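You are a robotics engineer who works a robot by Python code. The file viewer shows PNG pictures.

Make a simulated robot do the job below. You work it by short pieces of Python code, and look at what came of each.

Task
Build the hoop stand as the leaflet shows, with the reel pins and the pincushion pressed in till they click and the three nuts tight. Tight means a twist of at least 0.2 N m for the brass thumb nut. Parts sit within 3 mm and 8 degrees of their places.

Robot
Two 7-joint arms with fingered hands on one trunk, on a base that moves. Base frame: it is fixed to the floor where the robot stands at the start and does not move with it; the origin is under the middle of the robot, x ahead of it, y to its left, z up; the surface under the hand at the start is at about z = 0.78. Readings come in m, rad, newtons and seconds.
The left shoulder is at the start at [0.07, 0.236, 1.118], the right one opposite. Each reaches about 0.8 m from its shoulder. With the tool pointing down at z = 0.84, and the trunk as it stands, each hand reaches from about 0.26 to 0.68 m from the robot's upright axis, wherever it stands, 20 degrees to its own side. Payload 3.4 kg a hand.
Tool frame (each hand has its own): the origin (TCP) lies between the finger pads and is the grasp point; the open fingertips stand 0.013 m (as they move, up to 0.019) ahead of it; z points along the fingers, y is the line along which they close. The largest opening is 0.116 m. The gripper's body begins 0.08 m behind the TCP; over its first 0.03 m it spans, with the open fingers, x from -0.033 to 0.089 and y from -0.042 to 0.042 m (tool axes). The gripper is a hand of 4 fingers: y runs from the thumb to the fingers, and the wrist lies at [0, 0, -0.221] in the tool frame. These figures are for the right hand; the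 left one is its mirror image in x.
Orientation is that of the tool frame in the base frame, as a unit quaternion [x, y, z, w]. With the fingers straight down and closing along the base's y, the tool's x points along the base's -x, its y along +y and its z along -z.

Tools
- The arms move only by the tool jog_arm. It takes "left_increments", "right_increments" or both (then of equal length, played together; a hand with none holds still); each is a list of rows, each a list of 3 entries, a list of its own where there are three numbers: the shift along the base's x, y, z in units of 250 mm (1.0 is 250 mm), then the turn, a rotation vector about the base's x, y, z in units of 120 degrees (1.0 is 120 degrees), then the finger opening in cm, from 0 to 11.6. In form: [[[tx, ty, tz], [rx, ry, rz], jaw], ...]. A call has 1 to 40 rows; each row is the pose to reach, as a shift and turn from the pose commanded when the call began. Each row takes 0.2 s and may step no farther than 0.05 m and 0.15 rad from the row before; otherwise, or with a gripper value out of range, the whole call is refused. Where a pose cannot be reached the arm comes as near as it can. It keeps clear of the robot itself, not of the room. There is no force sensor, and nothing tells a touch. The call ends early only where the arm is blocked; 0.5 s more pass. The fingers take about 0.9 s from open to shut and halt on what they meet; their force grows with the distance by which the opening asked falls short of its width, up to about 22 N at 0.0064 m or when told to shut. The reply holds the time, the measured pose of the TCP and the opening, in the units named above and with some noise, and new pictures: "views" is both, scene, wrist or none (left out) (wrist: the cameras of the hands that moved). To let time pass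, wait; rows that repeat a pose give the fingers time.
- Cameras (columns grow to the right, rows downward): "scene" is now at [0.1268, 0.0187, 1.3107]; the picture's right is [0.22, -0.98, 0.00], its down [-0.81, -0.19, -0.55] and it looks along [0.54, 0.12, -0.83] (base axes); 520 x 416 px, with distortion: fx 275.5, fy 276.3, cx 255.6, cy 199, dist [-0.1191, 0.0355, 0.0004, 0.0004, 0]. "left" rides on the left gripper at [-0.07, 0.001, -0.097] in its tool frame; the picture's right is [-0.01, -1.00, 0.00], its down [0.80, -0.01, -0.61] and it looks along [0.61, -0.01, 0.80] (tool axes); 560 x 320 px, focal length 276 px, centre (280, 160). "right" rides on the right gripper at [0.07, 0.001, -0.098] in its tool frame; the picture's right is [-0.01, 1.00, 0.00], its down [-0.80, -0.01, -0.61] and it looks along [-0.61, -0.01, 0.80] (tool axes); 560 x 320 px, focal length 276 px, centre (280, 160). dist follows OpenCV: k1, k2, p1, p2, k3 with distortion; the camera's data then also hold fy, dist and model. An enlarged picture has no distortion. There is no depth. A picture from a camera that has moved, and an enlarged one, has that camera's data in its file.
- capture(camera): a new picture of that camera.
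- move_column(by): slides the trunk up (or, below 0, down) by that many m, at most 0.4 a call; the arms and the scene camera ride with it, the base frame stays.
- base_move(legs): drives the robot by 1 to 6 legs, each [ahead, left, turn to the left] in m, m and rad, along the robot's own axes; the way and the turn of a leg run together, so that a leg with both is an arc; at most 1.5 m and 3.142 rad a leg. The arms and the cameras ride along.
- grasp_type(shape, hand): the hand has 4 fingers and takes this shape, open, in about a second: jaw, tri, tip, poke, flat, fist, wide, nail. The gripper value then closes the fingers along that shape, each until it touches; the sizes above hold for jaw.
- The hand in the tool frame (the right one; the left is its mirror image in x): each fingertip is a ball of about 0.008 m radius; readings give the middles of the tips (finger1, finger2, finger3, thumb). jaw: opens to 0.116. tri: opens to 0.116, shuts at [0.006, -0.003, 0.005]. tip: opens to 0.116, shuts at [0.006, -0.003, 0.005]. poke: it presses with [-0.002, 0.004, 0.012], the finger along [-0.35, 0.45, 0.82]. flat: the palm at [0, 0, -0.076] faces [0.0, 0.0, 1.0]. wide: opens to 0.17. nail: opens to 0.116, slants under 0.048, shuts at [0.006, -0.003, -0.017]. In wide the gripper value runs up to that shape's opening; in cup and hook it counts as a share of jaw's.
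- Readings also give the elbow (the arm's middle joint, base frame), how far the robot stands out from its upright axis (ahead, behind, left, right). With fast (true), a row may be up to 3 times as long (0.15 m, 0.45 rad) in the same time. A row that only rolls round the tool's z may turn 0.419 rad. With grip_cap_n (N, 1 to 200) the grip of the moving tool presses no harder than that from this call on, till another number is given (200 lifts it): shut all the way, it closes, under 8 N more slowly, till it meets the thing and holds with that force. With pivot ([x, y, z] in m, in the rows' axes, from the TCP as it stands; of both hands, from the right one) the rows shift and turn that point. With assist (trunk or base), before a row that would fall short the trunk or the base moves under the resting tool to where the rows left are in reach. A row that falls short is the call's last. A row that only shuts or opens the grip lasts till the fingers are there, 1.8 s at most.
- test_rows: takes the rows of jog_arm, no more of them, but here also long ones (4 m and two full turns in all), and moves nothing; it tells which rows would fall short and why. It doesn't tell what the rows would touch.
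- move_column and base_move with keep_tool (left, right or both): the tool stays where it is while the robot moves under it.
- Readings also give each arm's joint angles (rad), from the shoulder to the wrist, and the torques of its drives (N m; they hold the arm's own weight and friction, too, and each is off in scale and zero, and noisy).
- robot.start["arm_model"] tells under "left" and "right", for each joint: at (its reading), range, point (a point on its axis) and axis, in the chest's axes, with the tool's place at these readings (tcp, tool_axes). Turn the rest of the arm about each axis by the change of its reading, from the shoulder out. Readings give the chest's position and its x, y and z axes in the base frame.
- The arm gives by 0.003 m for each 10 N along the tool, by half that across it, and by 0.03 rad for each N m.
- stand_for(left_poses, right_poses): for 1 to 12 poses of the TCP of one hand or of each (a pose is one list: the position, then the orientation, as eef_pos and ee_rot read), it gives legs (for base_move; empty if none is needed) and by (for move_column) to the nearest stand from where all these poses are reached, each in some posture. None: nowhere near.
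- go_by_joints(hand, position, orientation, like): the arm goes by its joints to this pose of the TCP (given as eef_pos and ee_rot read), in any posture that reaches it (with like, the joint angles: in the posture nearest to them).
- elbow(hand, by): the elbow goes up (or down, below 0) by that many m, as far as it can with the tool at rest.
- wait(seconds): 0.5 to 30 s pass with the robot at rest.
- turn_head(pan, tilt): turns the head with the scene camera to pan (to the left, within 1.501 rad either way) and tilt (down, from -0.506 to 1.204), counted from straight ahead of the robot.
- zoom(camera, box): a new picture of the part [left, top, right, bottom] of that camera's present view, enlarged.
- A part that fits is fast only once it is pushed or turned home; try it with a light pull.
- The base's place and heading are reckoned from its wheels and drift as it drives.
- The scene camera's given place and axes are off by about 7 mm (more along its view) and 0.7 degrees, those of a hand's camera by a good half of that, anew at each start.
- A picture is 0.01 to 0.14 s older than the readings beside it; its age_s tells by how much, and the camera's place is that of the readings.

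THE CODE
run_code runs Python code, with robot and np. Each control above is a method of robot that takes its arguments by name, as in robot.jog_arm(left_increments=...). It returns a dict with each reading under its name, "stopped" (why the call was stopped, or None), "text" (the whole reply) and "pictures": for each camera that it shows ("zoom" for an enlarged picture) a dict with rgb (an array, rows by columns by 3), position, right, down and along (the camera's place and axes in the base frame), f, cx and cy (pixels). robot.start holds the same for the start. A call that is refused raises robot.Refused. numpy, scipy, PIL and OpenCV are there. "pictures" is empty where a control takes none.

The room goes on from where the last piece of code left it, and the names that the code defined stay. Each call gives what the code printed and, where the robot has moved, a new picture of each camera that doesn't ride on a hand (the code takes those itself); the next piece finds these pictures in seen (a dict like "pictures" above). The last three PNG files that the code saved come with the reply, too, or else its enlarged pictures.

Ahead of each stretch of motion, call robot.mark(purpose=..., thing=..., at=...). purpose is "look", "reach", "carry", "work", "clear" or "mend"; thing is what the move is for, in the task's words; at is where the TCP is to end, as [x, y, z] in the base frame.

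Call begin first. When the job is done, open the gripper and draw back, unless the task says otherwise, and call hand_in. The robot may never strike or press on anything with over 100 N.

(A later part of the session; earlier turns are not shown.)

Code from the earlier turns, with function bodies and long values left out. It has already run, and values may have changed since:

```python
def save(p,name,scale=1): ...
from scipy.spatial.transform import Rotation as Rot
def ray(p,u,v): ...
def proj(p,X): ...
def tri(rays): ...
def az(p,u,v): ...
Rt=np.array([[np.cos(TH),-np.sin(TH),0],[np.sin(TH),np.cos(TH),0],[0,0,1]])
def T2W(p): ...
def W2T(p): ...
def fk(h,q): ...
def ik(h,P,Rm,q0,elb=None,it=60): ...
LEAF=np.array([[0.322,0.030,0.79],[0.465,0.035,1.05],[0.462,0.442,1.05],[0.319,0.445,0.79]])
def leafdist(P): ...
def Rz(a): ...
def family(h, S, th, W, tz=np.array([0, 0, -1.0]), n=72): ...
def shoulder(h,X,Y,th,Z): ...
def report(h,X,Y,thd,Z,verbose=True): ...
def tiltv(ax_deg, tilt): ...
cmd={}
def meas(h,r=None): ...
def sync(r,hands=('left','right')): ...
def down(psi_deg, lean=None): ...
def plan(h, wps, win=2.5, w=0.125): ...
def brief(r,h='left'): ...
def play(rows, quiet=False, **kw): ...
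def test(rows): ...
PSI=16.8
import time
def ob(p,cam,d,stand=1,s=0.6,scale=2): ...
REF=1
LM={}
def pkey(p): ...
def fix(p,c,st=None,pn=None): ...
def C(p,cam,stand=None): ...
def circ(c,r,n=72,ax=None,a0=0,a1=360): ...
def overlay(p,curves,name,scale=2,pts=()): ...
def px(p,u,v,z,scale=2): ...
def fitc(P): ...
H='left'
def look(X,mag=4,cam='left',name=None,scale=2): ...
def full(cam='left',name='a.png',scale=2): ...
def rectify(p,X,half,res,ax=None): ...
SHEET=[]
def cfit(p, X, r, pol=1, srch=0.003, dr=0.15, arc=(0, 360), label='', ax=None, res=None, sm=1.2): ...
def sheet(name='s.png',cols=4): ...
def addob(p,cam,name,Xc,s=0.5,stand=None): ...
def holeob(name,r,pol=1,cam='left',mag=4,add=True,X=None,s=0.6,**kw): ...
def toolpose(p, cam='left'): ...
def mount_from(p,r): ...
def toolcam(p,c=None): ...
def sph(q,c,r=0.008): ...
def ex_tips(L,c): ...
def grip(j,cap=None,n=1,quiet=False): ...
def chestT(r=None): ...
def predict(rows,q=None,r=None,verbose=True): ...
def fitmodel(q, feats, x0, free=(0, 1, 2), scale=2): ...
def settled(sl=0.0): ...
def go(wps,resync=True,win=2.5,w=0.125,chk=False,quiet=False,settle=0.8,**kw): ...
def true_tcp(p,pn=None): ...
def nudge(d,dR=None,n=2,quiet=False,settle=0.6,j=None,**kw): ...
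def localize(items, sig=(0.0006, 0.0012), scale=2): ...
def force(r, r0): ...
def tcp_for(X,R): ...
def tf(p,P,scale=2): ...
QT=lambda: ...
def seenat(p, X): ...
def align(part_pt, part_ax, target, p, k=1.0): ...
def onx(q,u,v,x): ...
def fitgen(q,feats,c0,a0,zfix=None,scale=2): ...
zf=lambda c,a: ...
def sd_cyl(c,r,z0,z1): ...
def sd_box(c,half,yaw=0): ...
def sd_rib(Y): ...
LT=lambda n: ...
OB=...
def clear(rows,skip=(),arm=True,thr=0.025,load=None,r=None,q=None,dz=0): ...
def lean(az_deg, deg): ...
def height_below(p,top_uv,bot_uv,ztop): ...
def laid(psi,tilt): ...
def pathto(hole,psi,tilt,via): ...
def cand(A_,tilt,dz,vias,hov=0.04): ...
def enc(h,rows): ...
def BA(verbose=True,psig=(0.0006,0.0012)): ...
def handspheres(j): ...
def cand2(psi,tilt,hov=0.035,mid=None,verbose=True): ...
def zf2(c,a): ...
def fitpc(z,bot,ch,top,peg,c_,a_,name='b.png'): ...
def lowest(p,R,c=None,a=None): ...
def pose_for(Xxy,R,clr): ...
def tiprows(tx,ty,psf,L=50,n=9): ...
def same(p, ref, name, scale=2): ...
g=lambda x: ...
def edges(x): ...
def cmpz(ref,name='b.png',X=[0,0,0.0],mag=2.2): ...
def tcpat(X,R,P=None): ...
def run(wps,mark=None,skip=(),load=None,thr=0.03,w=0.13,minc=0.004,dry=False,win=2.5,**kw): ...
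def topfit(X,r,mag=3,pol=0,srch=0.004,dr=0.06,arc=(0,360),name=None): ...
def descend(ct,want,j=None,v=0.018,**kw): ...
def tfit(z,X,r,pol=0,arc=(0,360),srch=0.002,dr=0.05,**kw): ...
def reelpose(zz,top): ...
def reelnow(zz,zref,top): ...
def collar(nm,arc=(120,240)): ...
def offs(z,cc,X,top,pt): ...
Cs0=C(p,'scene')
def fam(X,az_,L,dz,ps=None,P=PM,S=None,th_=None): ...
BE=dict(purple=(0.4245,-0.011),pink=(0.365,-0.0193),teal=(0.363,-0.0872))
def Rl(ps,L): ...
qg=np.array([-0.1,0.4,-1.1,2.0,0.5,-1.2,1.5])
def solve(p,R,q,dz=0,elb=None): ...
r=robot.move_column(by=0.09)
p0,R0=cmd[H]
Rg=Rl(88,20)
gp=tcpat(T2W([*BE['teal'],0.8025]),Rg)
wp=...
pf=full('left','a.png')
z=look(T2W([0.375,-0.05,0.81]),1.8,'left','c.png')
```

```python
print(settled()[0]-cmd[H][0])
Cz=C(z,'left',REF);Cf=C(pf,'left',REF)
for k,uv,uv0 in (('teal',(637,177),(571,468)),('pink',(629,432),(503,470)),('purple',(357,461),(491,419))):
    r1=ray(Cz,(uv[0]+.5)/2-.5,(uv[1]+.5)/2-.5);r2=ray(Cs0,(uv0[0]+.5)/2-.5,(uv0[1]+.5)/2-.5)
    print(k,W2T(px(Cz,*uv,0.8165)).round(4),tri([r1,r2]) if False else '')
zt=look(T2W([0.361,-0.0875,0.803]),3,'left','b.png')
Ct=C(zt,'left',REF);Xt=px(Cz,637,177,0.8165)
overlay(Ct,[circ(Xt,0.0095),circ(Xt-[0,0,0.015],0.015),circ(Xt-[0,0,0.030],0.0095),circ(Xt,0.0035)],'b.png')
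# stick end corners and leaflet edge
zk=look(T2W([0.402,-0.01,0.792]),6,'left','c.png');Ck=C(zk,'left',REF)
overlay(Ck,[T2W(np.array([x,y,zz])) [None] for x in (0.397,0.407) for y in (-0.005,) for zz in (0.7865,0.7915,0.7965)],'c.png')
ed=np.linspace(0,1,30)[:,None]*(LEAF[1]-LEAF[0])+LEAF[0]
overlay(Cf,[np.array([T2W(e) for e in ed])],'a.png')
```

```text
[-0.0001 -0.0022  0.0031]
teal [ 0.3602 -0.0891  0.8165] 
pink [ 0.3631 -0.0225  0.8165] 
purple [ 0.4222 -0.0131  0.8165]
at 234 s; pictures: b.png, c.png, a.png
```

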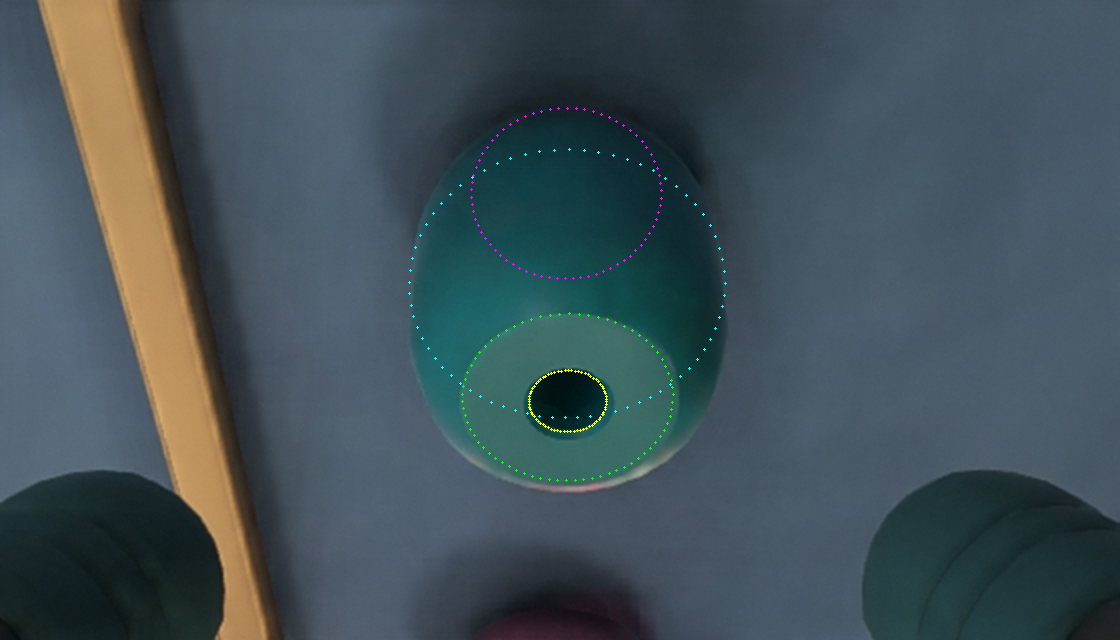

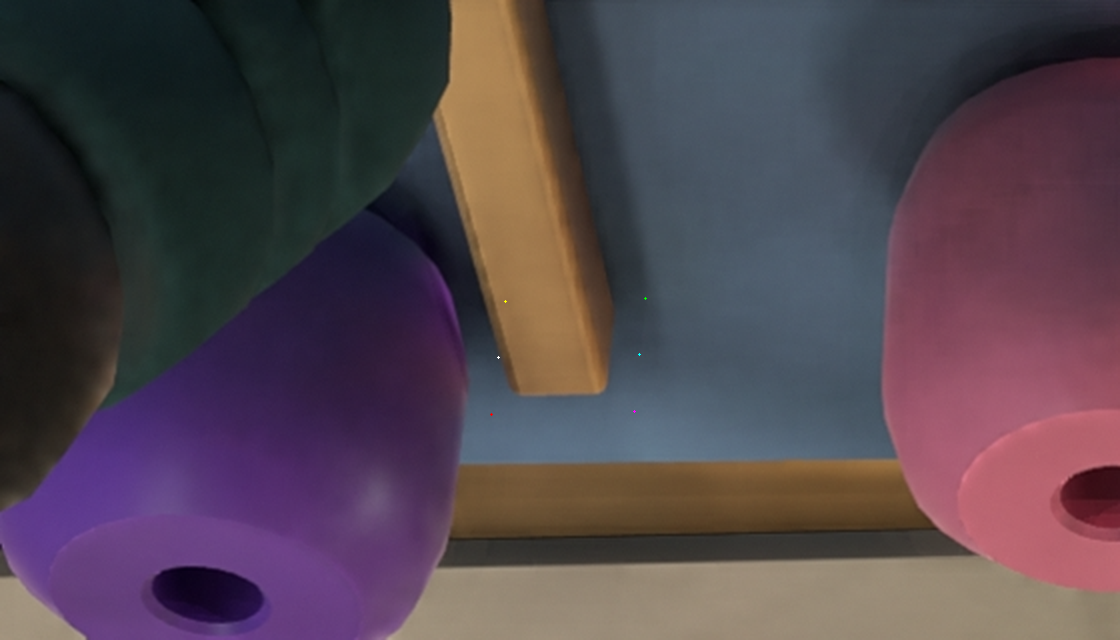

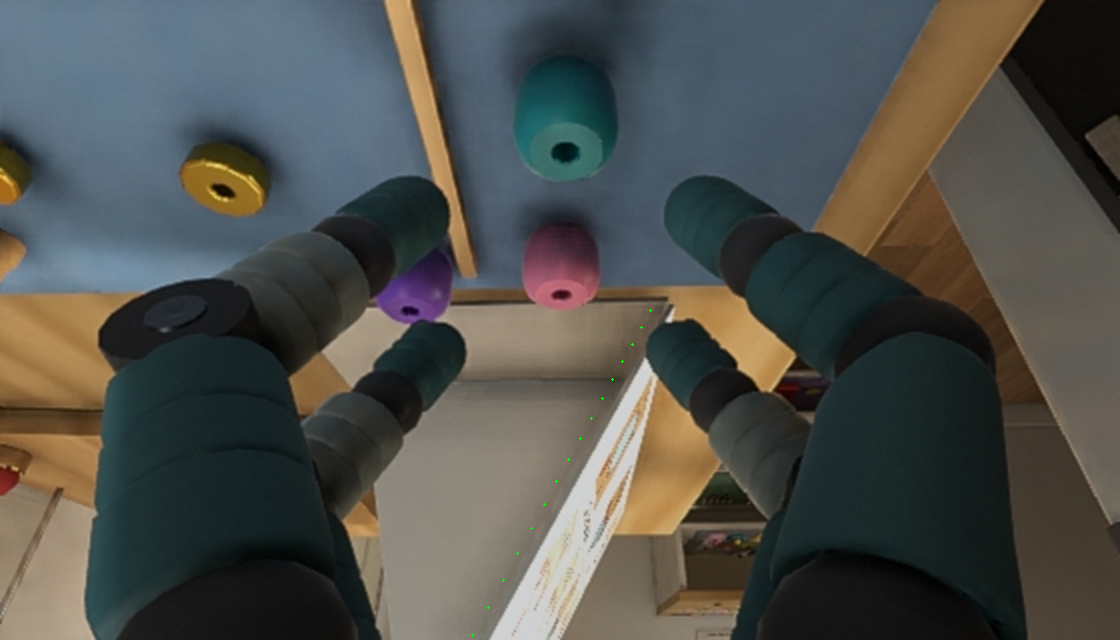

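```python
OB['stick']=sd_box(np.array([0.4007,-0.0855,0.790]),np.array([0.0036,0.08,0.0037]),np.radians(-1.2))
BE=dict(purple=(0.4222,-0.0131),pink=(0.3631,-0.0225),teal=(0.3602,-0.0891))
for k,v in BE.items(): OB[k]=sd_cyl(v,0.015,0.7865,0.8165)
def beadtop(X,name=None,mag=3):
    z=look(X-[0,0,0.012],mag,'left',name);Cz=C(z,'left',REF)
    c,rr,sc=cfit(Cz,X,0.0097,0,srch=0.003,dr=0.04,label='top');h,r2,s2=cfit(Cz,c-[0,0,0.0005],0.0035,1,srch=0.0015,dr=0.06,label='bore')
    tp,tR=true_tcp(z);ct=tR.inv().apply(c-[0,0,0.015]-tp)
    print('top',W2T(c).round(4),round(rr*1000,2),'bore',W2T(h).round(4),round(r2*1000,2),'middle in tool',(ct*1000).round(2));return c,ct,z
c,ct,z=beadtop(T2W([*BE['teal'],0.8165]))
r=descend(ct,[-0.0186,0.0003,0.0045],j=3.8)
c,ct,z=beadtop(c,'c.png',2.4);sheet('a.png');print(r['left_fingertips'])
```

```text
top [ 0.3601 -0.0889  0.8165] 9.94 bore [ 0.3601 -0.0889  0.816 ] 3.51 middle in tool [-19.23  -1.96  63.47]
t=236.7 stop=None left p=[0.3661 0.0369 0.8136] err_mm=[0.252  0.2872 4.5568] rot_err_deg=[-0.19 -0.1   0.13] w=0.0379
   q=[0.457, 0.326, -1.824, 1.508, 0.56, -1.426, 1.993] tq=[4.17, -0.93, 2.03, 4.04, 0.06, -0.16, -0.06] elbowT=[0.4721 0.0866 1.1775] chest=[0.2046, -0.047, 1.4219]
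top [ 0.3596 -0.09    0.8165] 9.76 bore [ 0.3596 -0.09    0.816 ] 3.41 middle in tool [-21.94   1.41   3.51]
[[-0.0184, 0.0275, 0.0049], [0.0182, 0.0267, 0.0039], [0.0189, -0.0274, 0.0048], [-0.0187, -0.027, 0.005]]
at 237 s; pictures: scene, c.png, a.png
```

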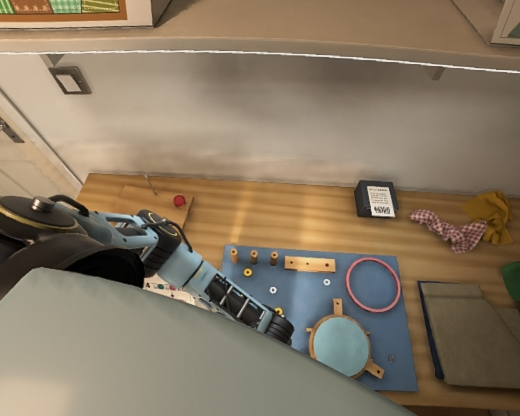

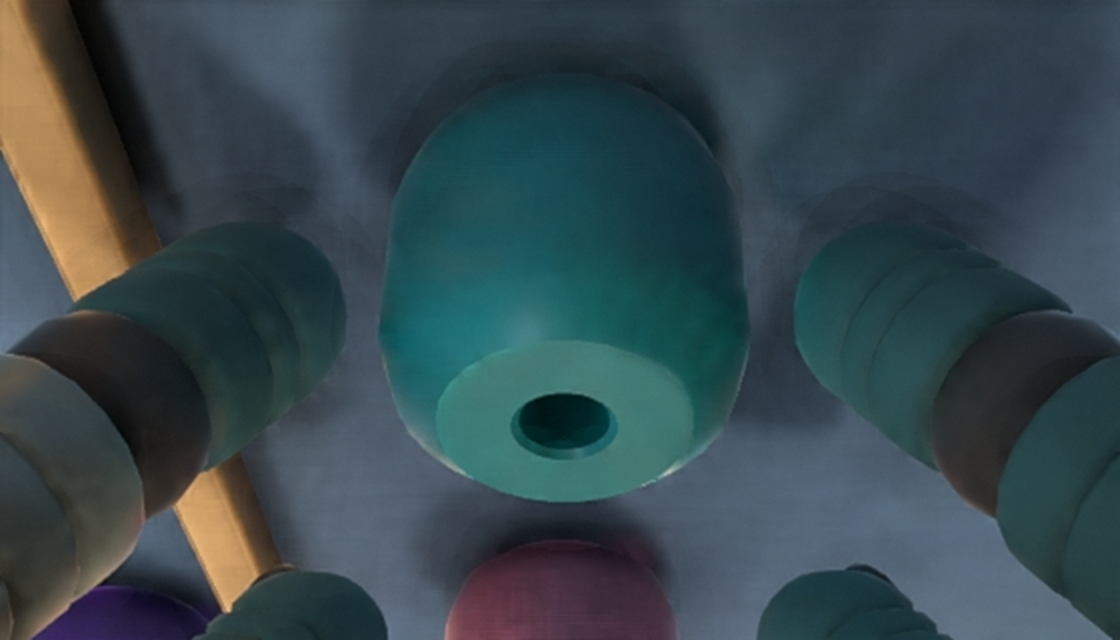

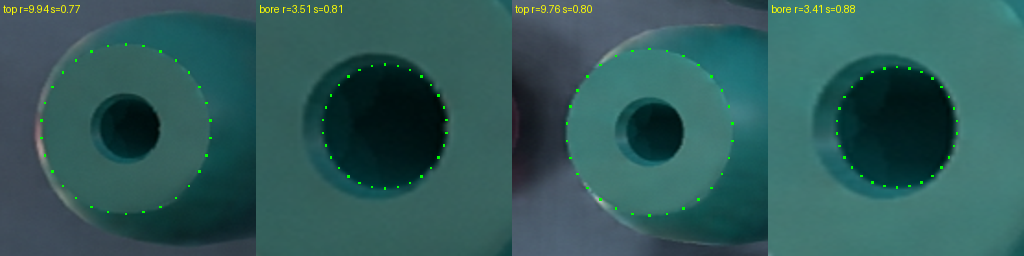

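```python
r=nudge(cmd[H][1].apply([-0.0027,0.0008,0]),n=1)
c,ct,z=beadtop(c,'c.png',2.4);SHEET.clear()
if abs(ct[0]+0.0192)<0.0014 and abs(ct[1])<0.002:
    r=grip(0,cap=3.5);c,ct,z=beadtop(c,'b.png',2.4);SHEET.clear()
```

```text
t=237.3 stop=None left p=[0.3662 0.0359 0.8113] err_mm=[-1.0696  1.5358  3.1803] rot_err_deg=[-0.19 -0.1   0.13] w=0.0379
   q=[0.457, 0.319, -1.82, 1.497, 0.562, -1.424, 1.988] tq=[4.3, -1.85, 2.15, 3.62, 0.09, -0.21, -0.03] elbowT=[0.4708 0.0881 1.1811] chest=[0.2046, -0.0471, 1.4219]
   settled [0.3647 0.0348 0.8119] err_mm [-2.57  0.42  3.8 ] [-0.11 -0.2   0.01]
top [ 0.3594 -0.0888  0.8165] 9.89 bore [ 0.3594 -0.0888  0.816 ] 3.44 middle in tool [-19.21   0.72   4.14]
t=238.5 stop=None left p=[0.3662 0.0358 0.8114] err_mm=[-1.0696  1.4358  3.2803] rot_err_deg=[-0.26 -0.19  0.11] w=0.0197
   q=[0.457, 0.319, -1.82, 1.497, 0.562, -1.424, 1.99] tq=[4.15, -1.34, 2.03, 3.56, 0.08, -0.24, 0.0] elbowT=[0.4708 0.0881 1.1811] chest=[0.2046, -0.047, 1.4219]
   tips [[-0.0184, 0.0214, 0.0058], [0.0192, 0.0151, 0.0037], [0.0191, -0.0123, 0.0053], [-0.0196, -0.0212, 0.0052]]
top [ 0.36   -0.0888  0.8165] 9.92 bore [ 0.36   -0.0889  0.816 ] 3.45 middle in tool [-19.09   1.32   4.33]
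at 238 s; pictures: scene, c.png, b.png
```

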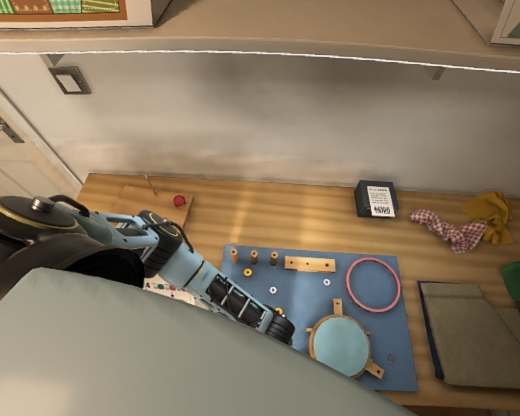

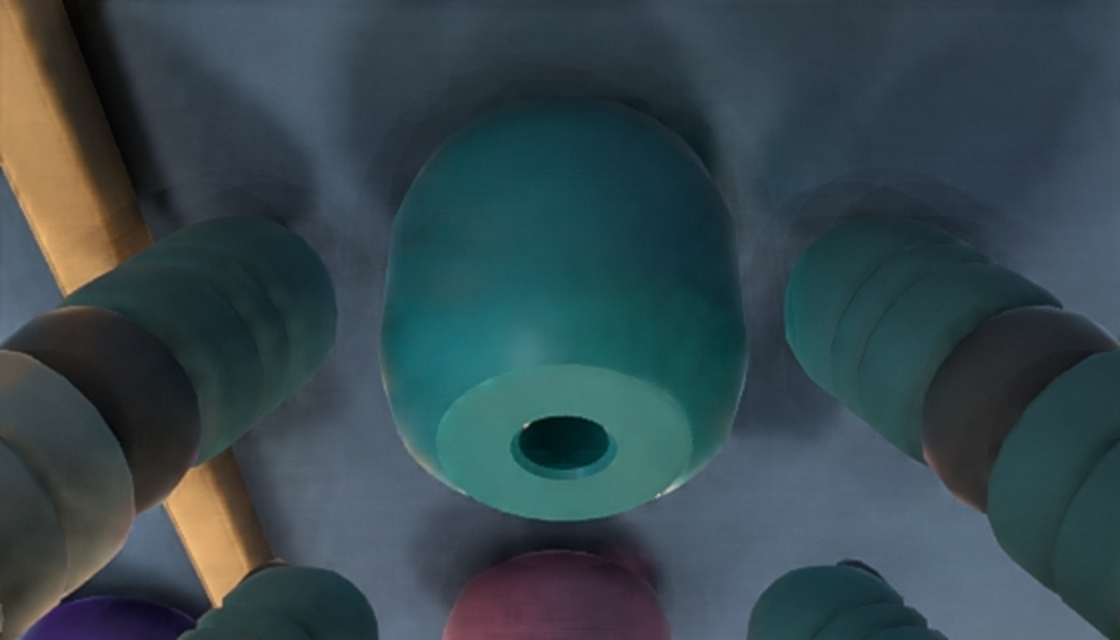

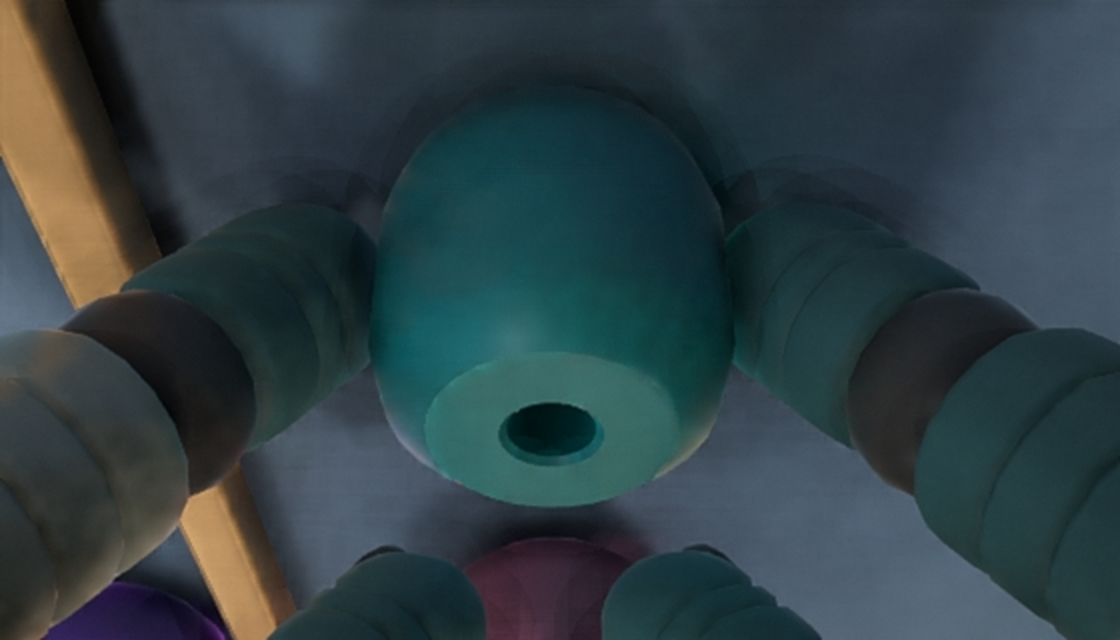

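```python
zref=look(settled()[0]+settled()[1].apply([-0.019,0,0.007]),2.4,'left',None)
tp,tR=true_tcp(z);bup=tR.inv().apply([0,0,1.]);bmid=ct.copy();print(bup)
BLOAD=np.array([[-0.019,0,0.0045,0.017]]);del OB['teal']
p0,R0=cmd[H]
hov=tcpat(LM['tipR']+[0,0,0.015+0.016],R0,bmid)
wp=[dict(p=p0+[0,0,0.02]-R0.apply([0,0,0.04]),v=0.025),dict(p=T2W([0.52,-0.10,0.94]),v=0.04),dict(p=T2W([0.615,0.10,0.985]),v=0.04),dict(p=hov+[0,0,0.022],v=0.03),dict(p=hov,v=0.012)]
rows,qe=run(wp,load=BLOAD,thr=0.04,dry=True)
low=tcpat(LM['tipR']+[0,0,-0.076],R0,bmid);clear([(low,R0,0),(low,R0,3.8)],q=qe,thr=0.04)
```

```text
[ 0.3386  0.003  -0.9409]
21 rows; mat -1mm(load,0), table 5mm(load,0), pink 10mm(f1-1,0), rodR 13mm(load,20), stick 20mm(load,0)
   ik err 0.0 joint margin 0.37 end q [ 0.76  1.48 -1.61  1.89  0.94 -1.12  1.1 ] elbow [0.4883 0.3098 1.3844]
every row is in reach
2 rows; rodR -6mm(f-11,0), reelR 15mm(f1-1,1), pinR 24mm(f1-1,1), plate 36mm(f-1-1,0)
   ik err 0.0 joint margin 0.87 end q [ 0.66  1.18 -1.69  1.5   0.89 -0.92  1.15] elbow [0.5141 0.2668 1.3173]
at 238 s; pictures: scene, 782_zoom.png
```

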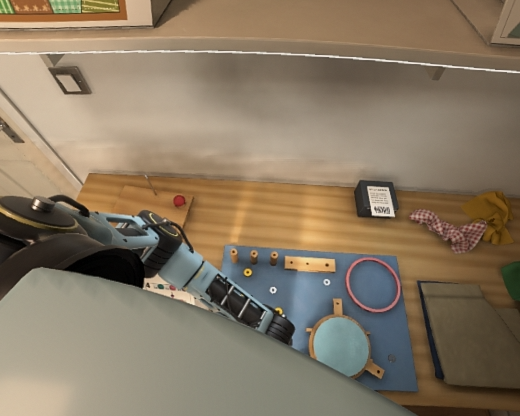

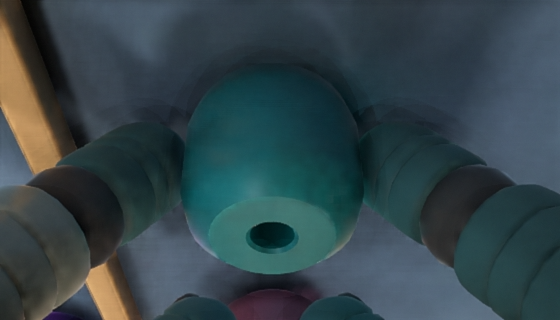

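```python
rows,qe=run(wp,load=BLOAD,thr=0.04,mark=('carry','teal bead',low))
zz=cmpz(zref,'b.png',[-0.019,0,0.007],2.4)
z=look(LM['tipR']+[0,0,0.016],2.4,'left','c.png');print(seenat(z,LM['tipR']))
zs=look(LM['tipR']+[0,0,0.016],8,'scene','a.png');print((proj(C(zs,'scene',REF),LM['tipR'])+.5)*2-.5)
```

```text
21 rows; mat -1mm(load,0), table 5mm(load,0), pink 10mm(f1-1,0), rodR 13mm(load,20), stick 20mm(load,0)
   ik err 0.0 joint margin 0.37 end q [ 0.76  1.48 -1.61  1.89  0.94 -1.12  1.1 ] elbow [0.4883 0.3098 1.3844]
t=243.2 stop=None left p=[0.5374 0.3916 0.9611] err_mm=[1.1364 1.7461 0.9026] rot_err_deg=[ 0.25 -0.41 -0.11] w=0.015
   q=[0.717, 1.494, -1.555, 1.915, 0.927, -1.127, 1.114] tq=[4.53, 7.7, 4.0, 1.22, -0.15, -0.19, 0.01] elbowT=[0.486  0.3136 1.3866] chest=[0.2056, -0.0461, 1.4231]
[562.9219 207.3073]
[557.4312 449.2301]
at 243 s; pictures: scene, b.png, c.png, a.png
```

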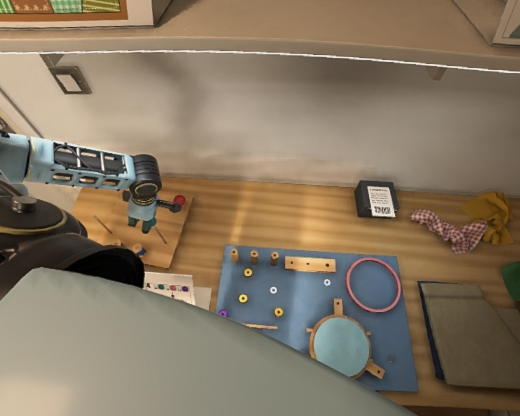

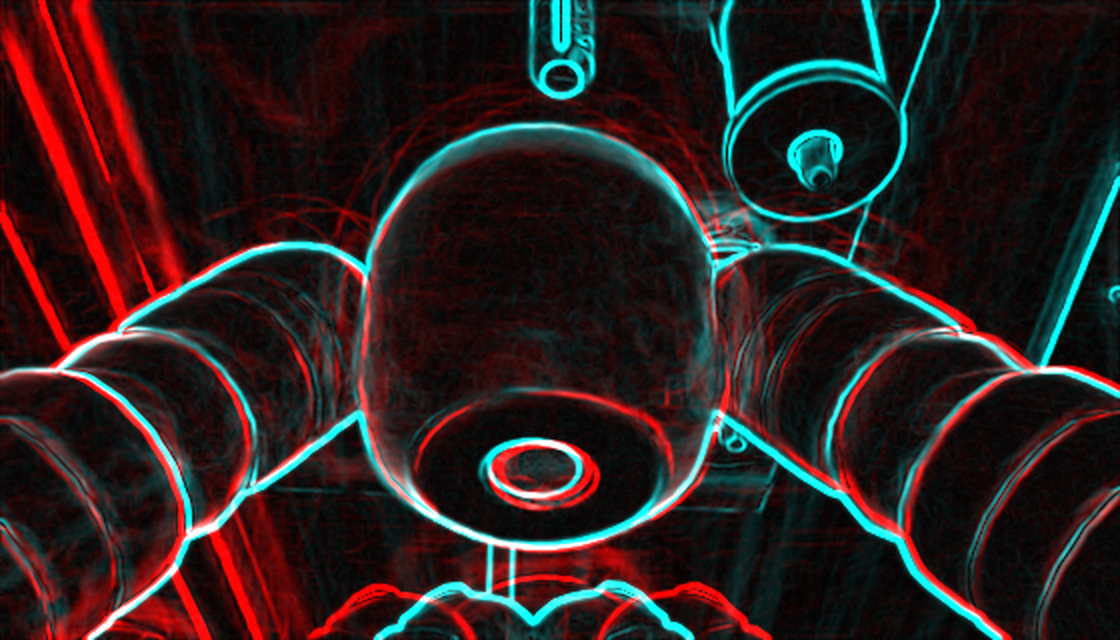

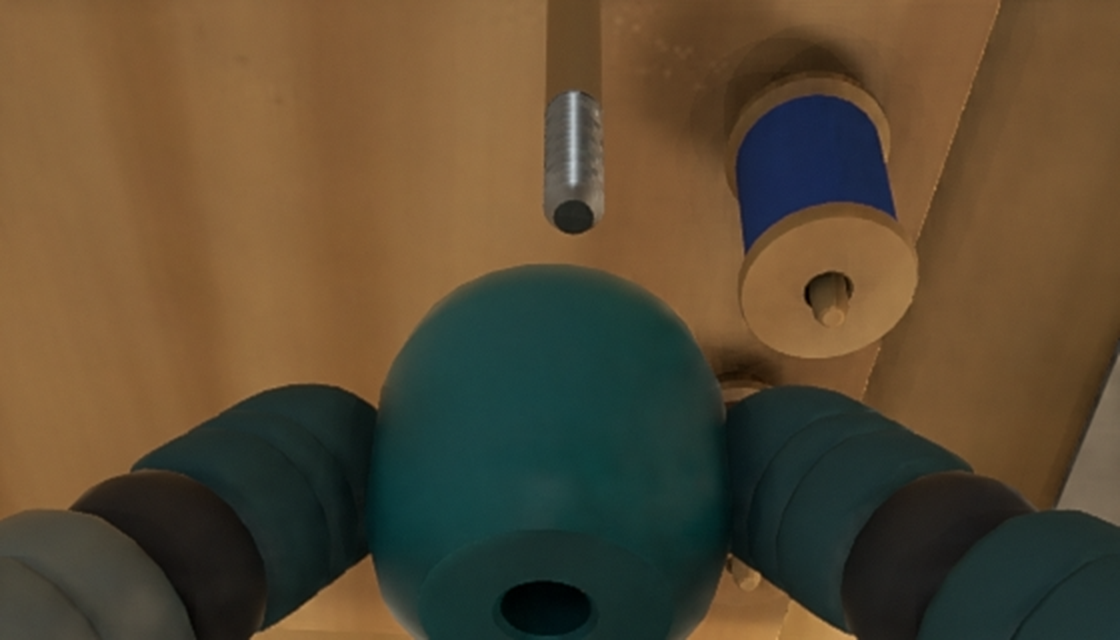

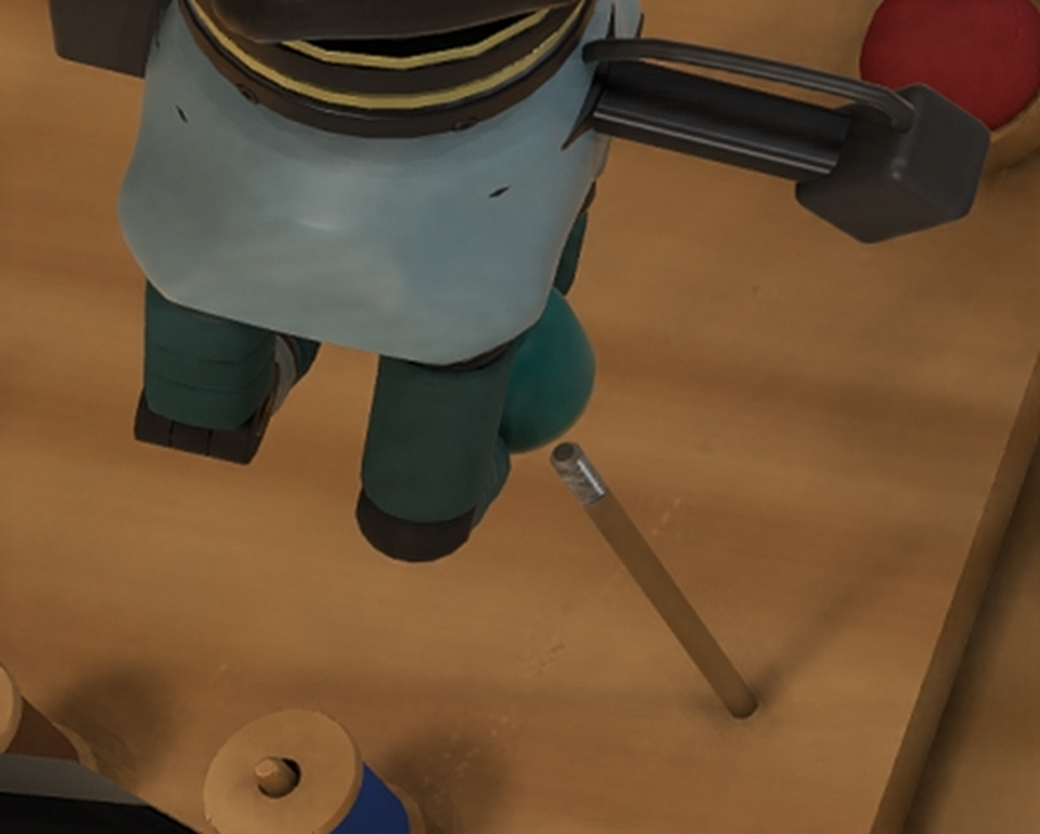

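```python
for k in 'RLF': LM['tip'+k][2]=0.9187
def rprof(h): return 0.015-0.00515*np.abs(h/0.015)**3
def beadcurves(c,a): return [np.vstack([circ(c+a*h,rprof(h),48,ax=a) for h in (-0.015,-0.012,-0.008,0,0.008,0.012,0.015)])]
def beadnow(zz,zref,bmid,bup):
    # top face shift against the grasp picture, silhouette centre by the near half
    t0,_,_=cfit(toolcam(zref),bmid+bup*0.0145,0.0035,1,srch=0.002,dr=0,ax=-bup)
    t1,_,_=cfit(toolcam(zz),bmid+bup*0.0145,0.0035,1,srch=0.002,dr=0,ax=-bup)
    return t0,t1
t0,t1=beadnow(zz,zref,bmid,bup);sheet('s.png');print(t0*1000,t1*1000)
overlay(toolcam(zref),beadcurves(bmid,bup),'b.png')
up1=bup*0.015+(t1-t0)*[0,1,0]*0.7+(t1-t0)*[1,0,1];up1/=np.linalg.norm(up1);mid1=bmid+(t1-t0)*[0,0.3,0]
bb=mid1-up1*0.015
tp,tR=localize([(z,LM['tipR'],(573.5,216.5))])
o=tp+tR.apply(bb)-LM['tipR'];print('offset T',(o@Rt*1000).round(2),tR.apply(up1)@Rt)
Cs=C(zs,'scene',REF);Xs=px(Cs,565,452,0.9187);print('scene tip shift',(Xs-LM['tipR'])@Rt*1000)
sh=Xs-LM['tipR']
overlay(Cs,beadcurves(tp+tR.apply(mid1)+sh,tR.apply(up1)),'a.png')
```

```text
[-14.2215   1.3889  -9.3291] [-14.4876   2.1929  -9.4223]
pose error mm/mrad [ 0.97 -0.28 -0.39 -0.24 -0.46 -0.28] res [-0.5 -0.3]
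offset T [ 0.95  1.2  17.41] [ 0.0321 -0.0271  0.9991]
scene tip shift [-0.5153 -1.6105  0.    ]
at 243 s; pictures: s.png, b.png, a.png
```

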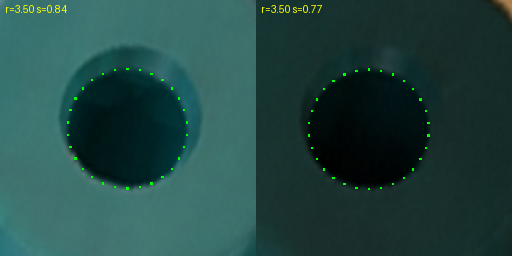

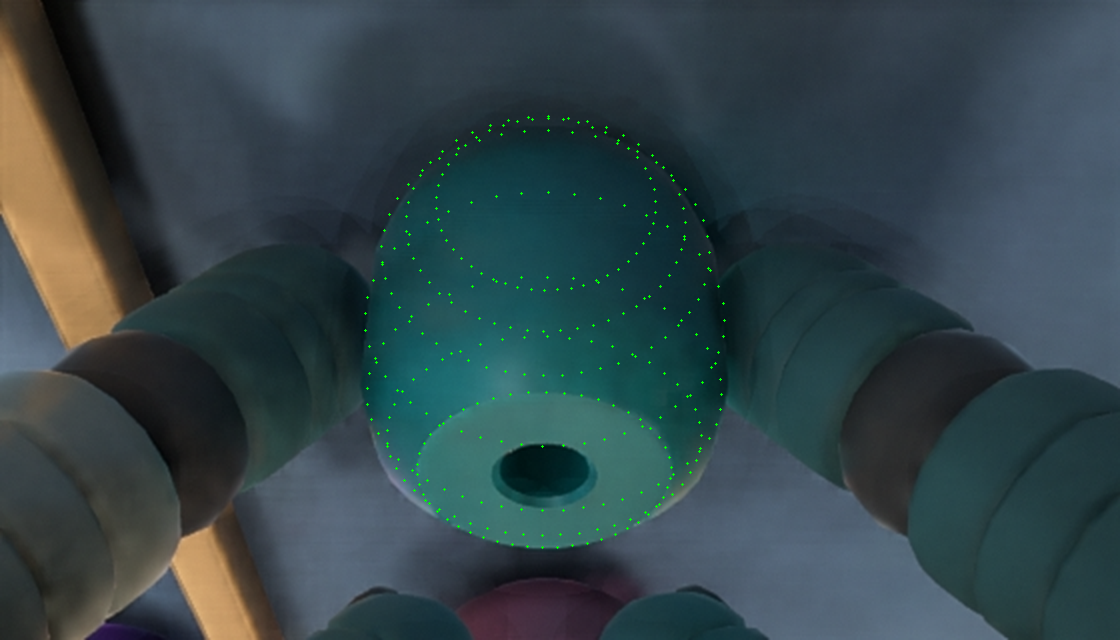

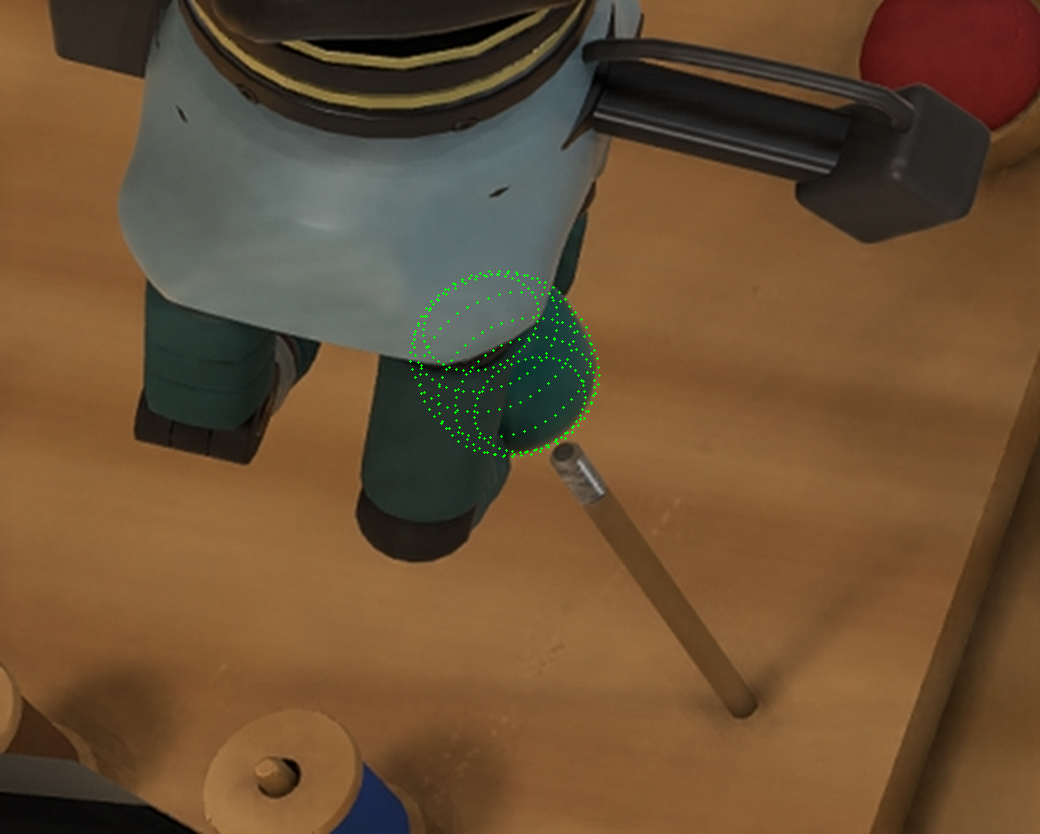

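```python
zh=z
Xth=px(C(z,'left',REF),573.5,91,0.90)  # near edge of the thread's lower end, for the height
def thread_h(zp,uv,tip):
    # height of the thread's lower end from its near edge
    Cz=C(zp,'left',REF);v=(tip-Cz['position'])*[1,1,0];v/=np.linalg.norm(v)
    f=lambda h:((proj(Cz,tip-v*0.003-[0,0,h])+.5)*2-.5)[1]-uv[1]
    from scipy.optimize import brentq
    h=brentq(f,0.005,0.04);return tip-v*0.003-[0,0,h],h
Xth,hth=thread_h(z,(573.5,91),LM['tipR']);print(hth)
d,dR=align(bb,-up1,LM['tipR']+T2W([0,-0.0004,0.004]),z,k=0.8);print(d,np.degrees(dR))
p0,R0=cmd[H];Rn=Rot.from_rotvec(dR)*R0
r=play({H:[(p0+d*[0.8,0.8,0.35],Rn,0),(p0+d*[1,1,0.75],Rn,0),(p0+d,Rn,0)]});time.sleep(0.6);r_free=r
z=look(LM['tipR']+[0,0,0.010],2.4,'left','c.png');print(seenat(z,Xth),seenat(z,LM['tipR']))
zs=look(LM['tipR']+[0,0,0.016],8,'scene','a.png')
```

```text
0.015486944860225966
[-0.0012 -0.0015 -0.0138] [-0.7642 -1.7662 -0.    ]
t=244.3 stop=None left p=[0.5354 0.3913 0.9494] err_mm=[0.3697 2.9089 2.9906] rot_err_deg=[ 0.17 -0.35 -0.05] w=0.015
   q=[0.689, 1.482, -1.571, 1.897, 0.883, -1.061, 1.154] tq=[4.09, 7.8, 3.72, 1.26, -0.11, -0.18, 0.0] elbowT=[0.4875 0.3142 1.3818] chest=[0.2056, -0.046, 1.4231]
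[571.133  114.2123] [564.572  245.3217]
at 244 s; pictures: scene, c.png, a.png
```

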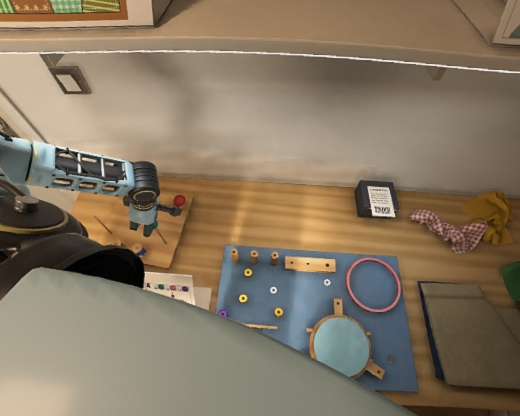

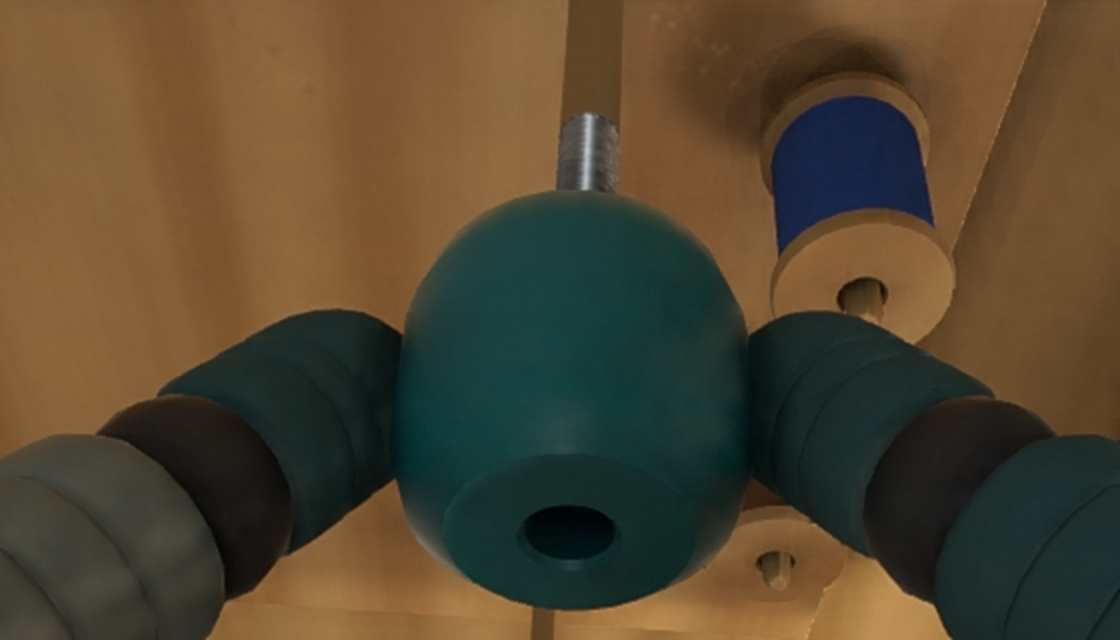

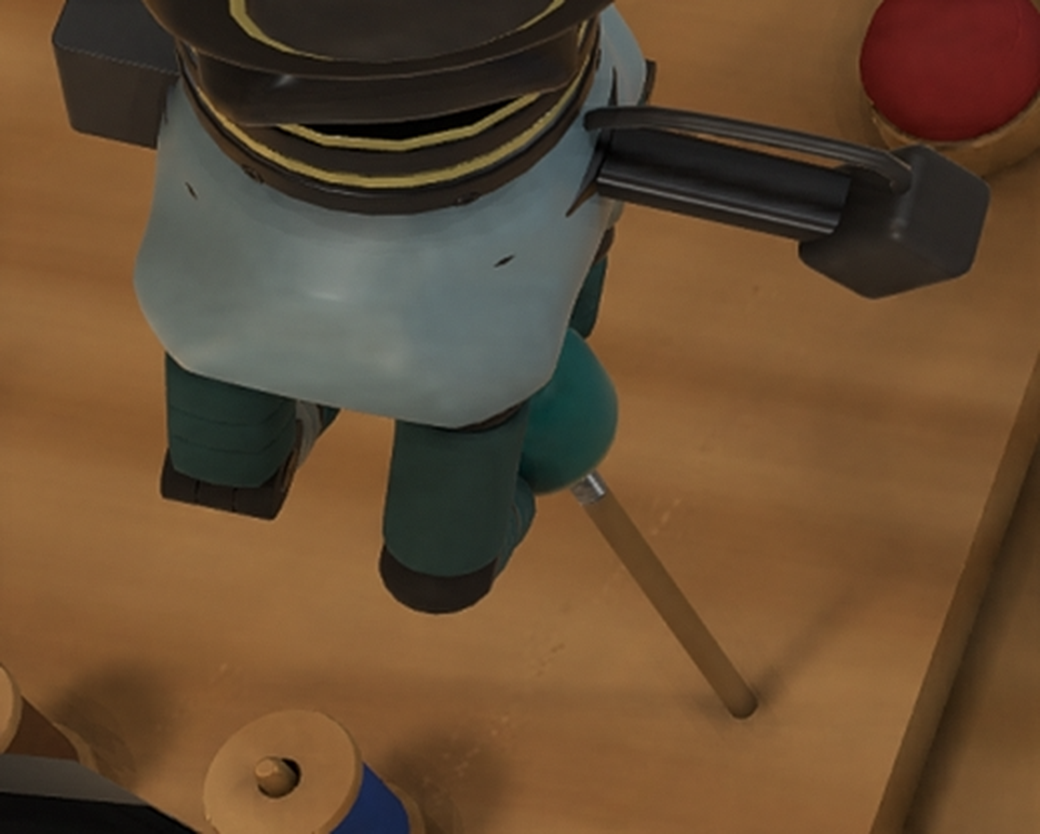

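```python
tp,tR=localize([(z,Xth,(590,112))])
o=tp+tR.apply(bb)-LM['tipR'];print('offset T',(o@Rt*1000).round(2),tR.apply(up1)@Rt)
Cs=C(zs,'scene',REF)
overlay(Cs,beadcurves(tp+tR.apply(mid1)+sh,tR.apply(up1)),'a.png')
overlay(toolcam(z),beadcurves(mid1,up1)+[tR.inv().apply(np.vstack([circ(LM['tipR']-[0,0,h],0.003,24) for h in (0.001,0.0155,0.03)])-tp)],'b.png')
```

```text
pose error mm/mrad [ 1.46  0.54  0.15  0.29 -0.65 -0.48] res [-0.8  0.1]
offset T [-0.45 -0.03  4.73] [ 0.0052 -0.0034  1.    ]
at 244 s; pictures: a.png, b.png
```

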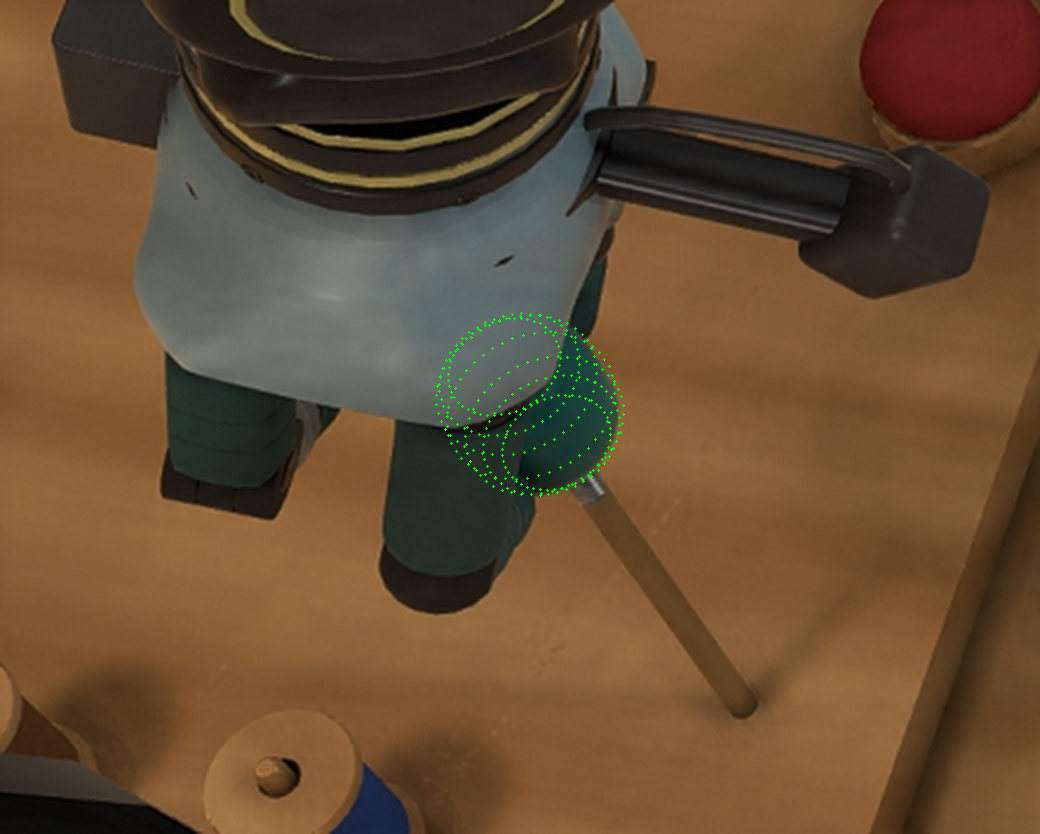

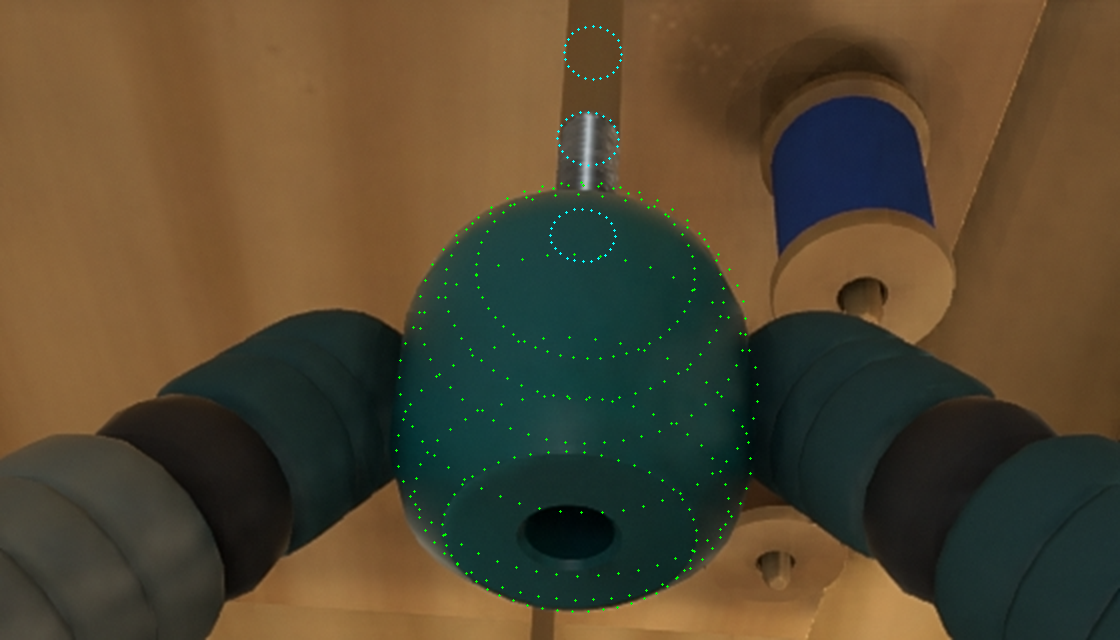

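```python
p0,R0=cmd[H];dl=T2W([0,-0.0003,0])
r=play({H:[(p0+dl+[0,0,-h],R0,0) for h in (0.003,0.007,0.011,0.016)]});time.sleep(0.5);print(force(r,r_free))
zz2=cmpz(zz,'b.png',[-0.019,0,0.007],2.4);save(zz2,'a.png',2)
```

```text
t=245.5 stop=None left p=[0.5344 0.3885 0.9317] err_mm=[-0.7171  0.3961  1.2906] rot_err_deg=[ 0.17 -0.37  0.11] w=0.0151
   q=[0.668, 1.44, -1.581, 1.852, 0.864, -1.038, 1.173] tq=[3.62, 6.88, 3.11, 0.95, -0.02, -0.16, 0.0] elbowT=[0.4933 0.3085 1.3706] chest=[0.2059, -0.0461, 1.4231]
[-0.9729 -0.2936  5.2378]
at 245 s; pictures: scene, b.png, a.png
```

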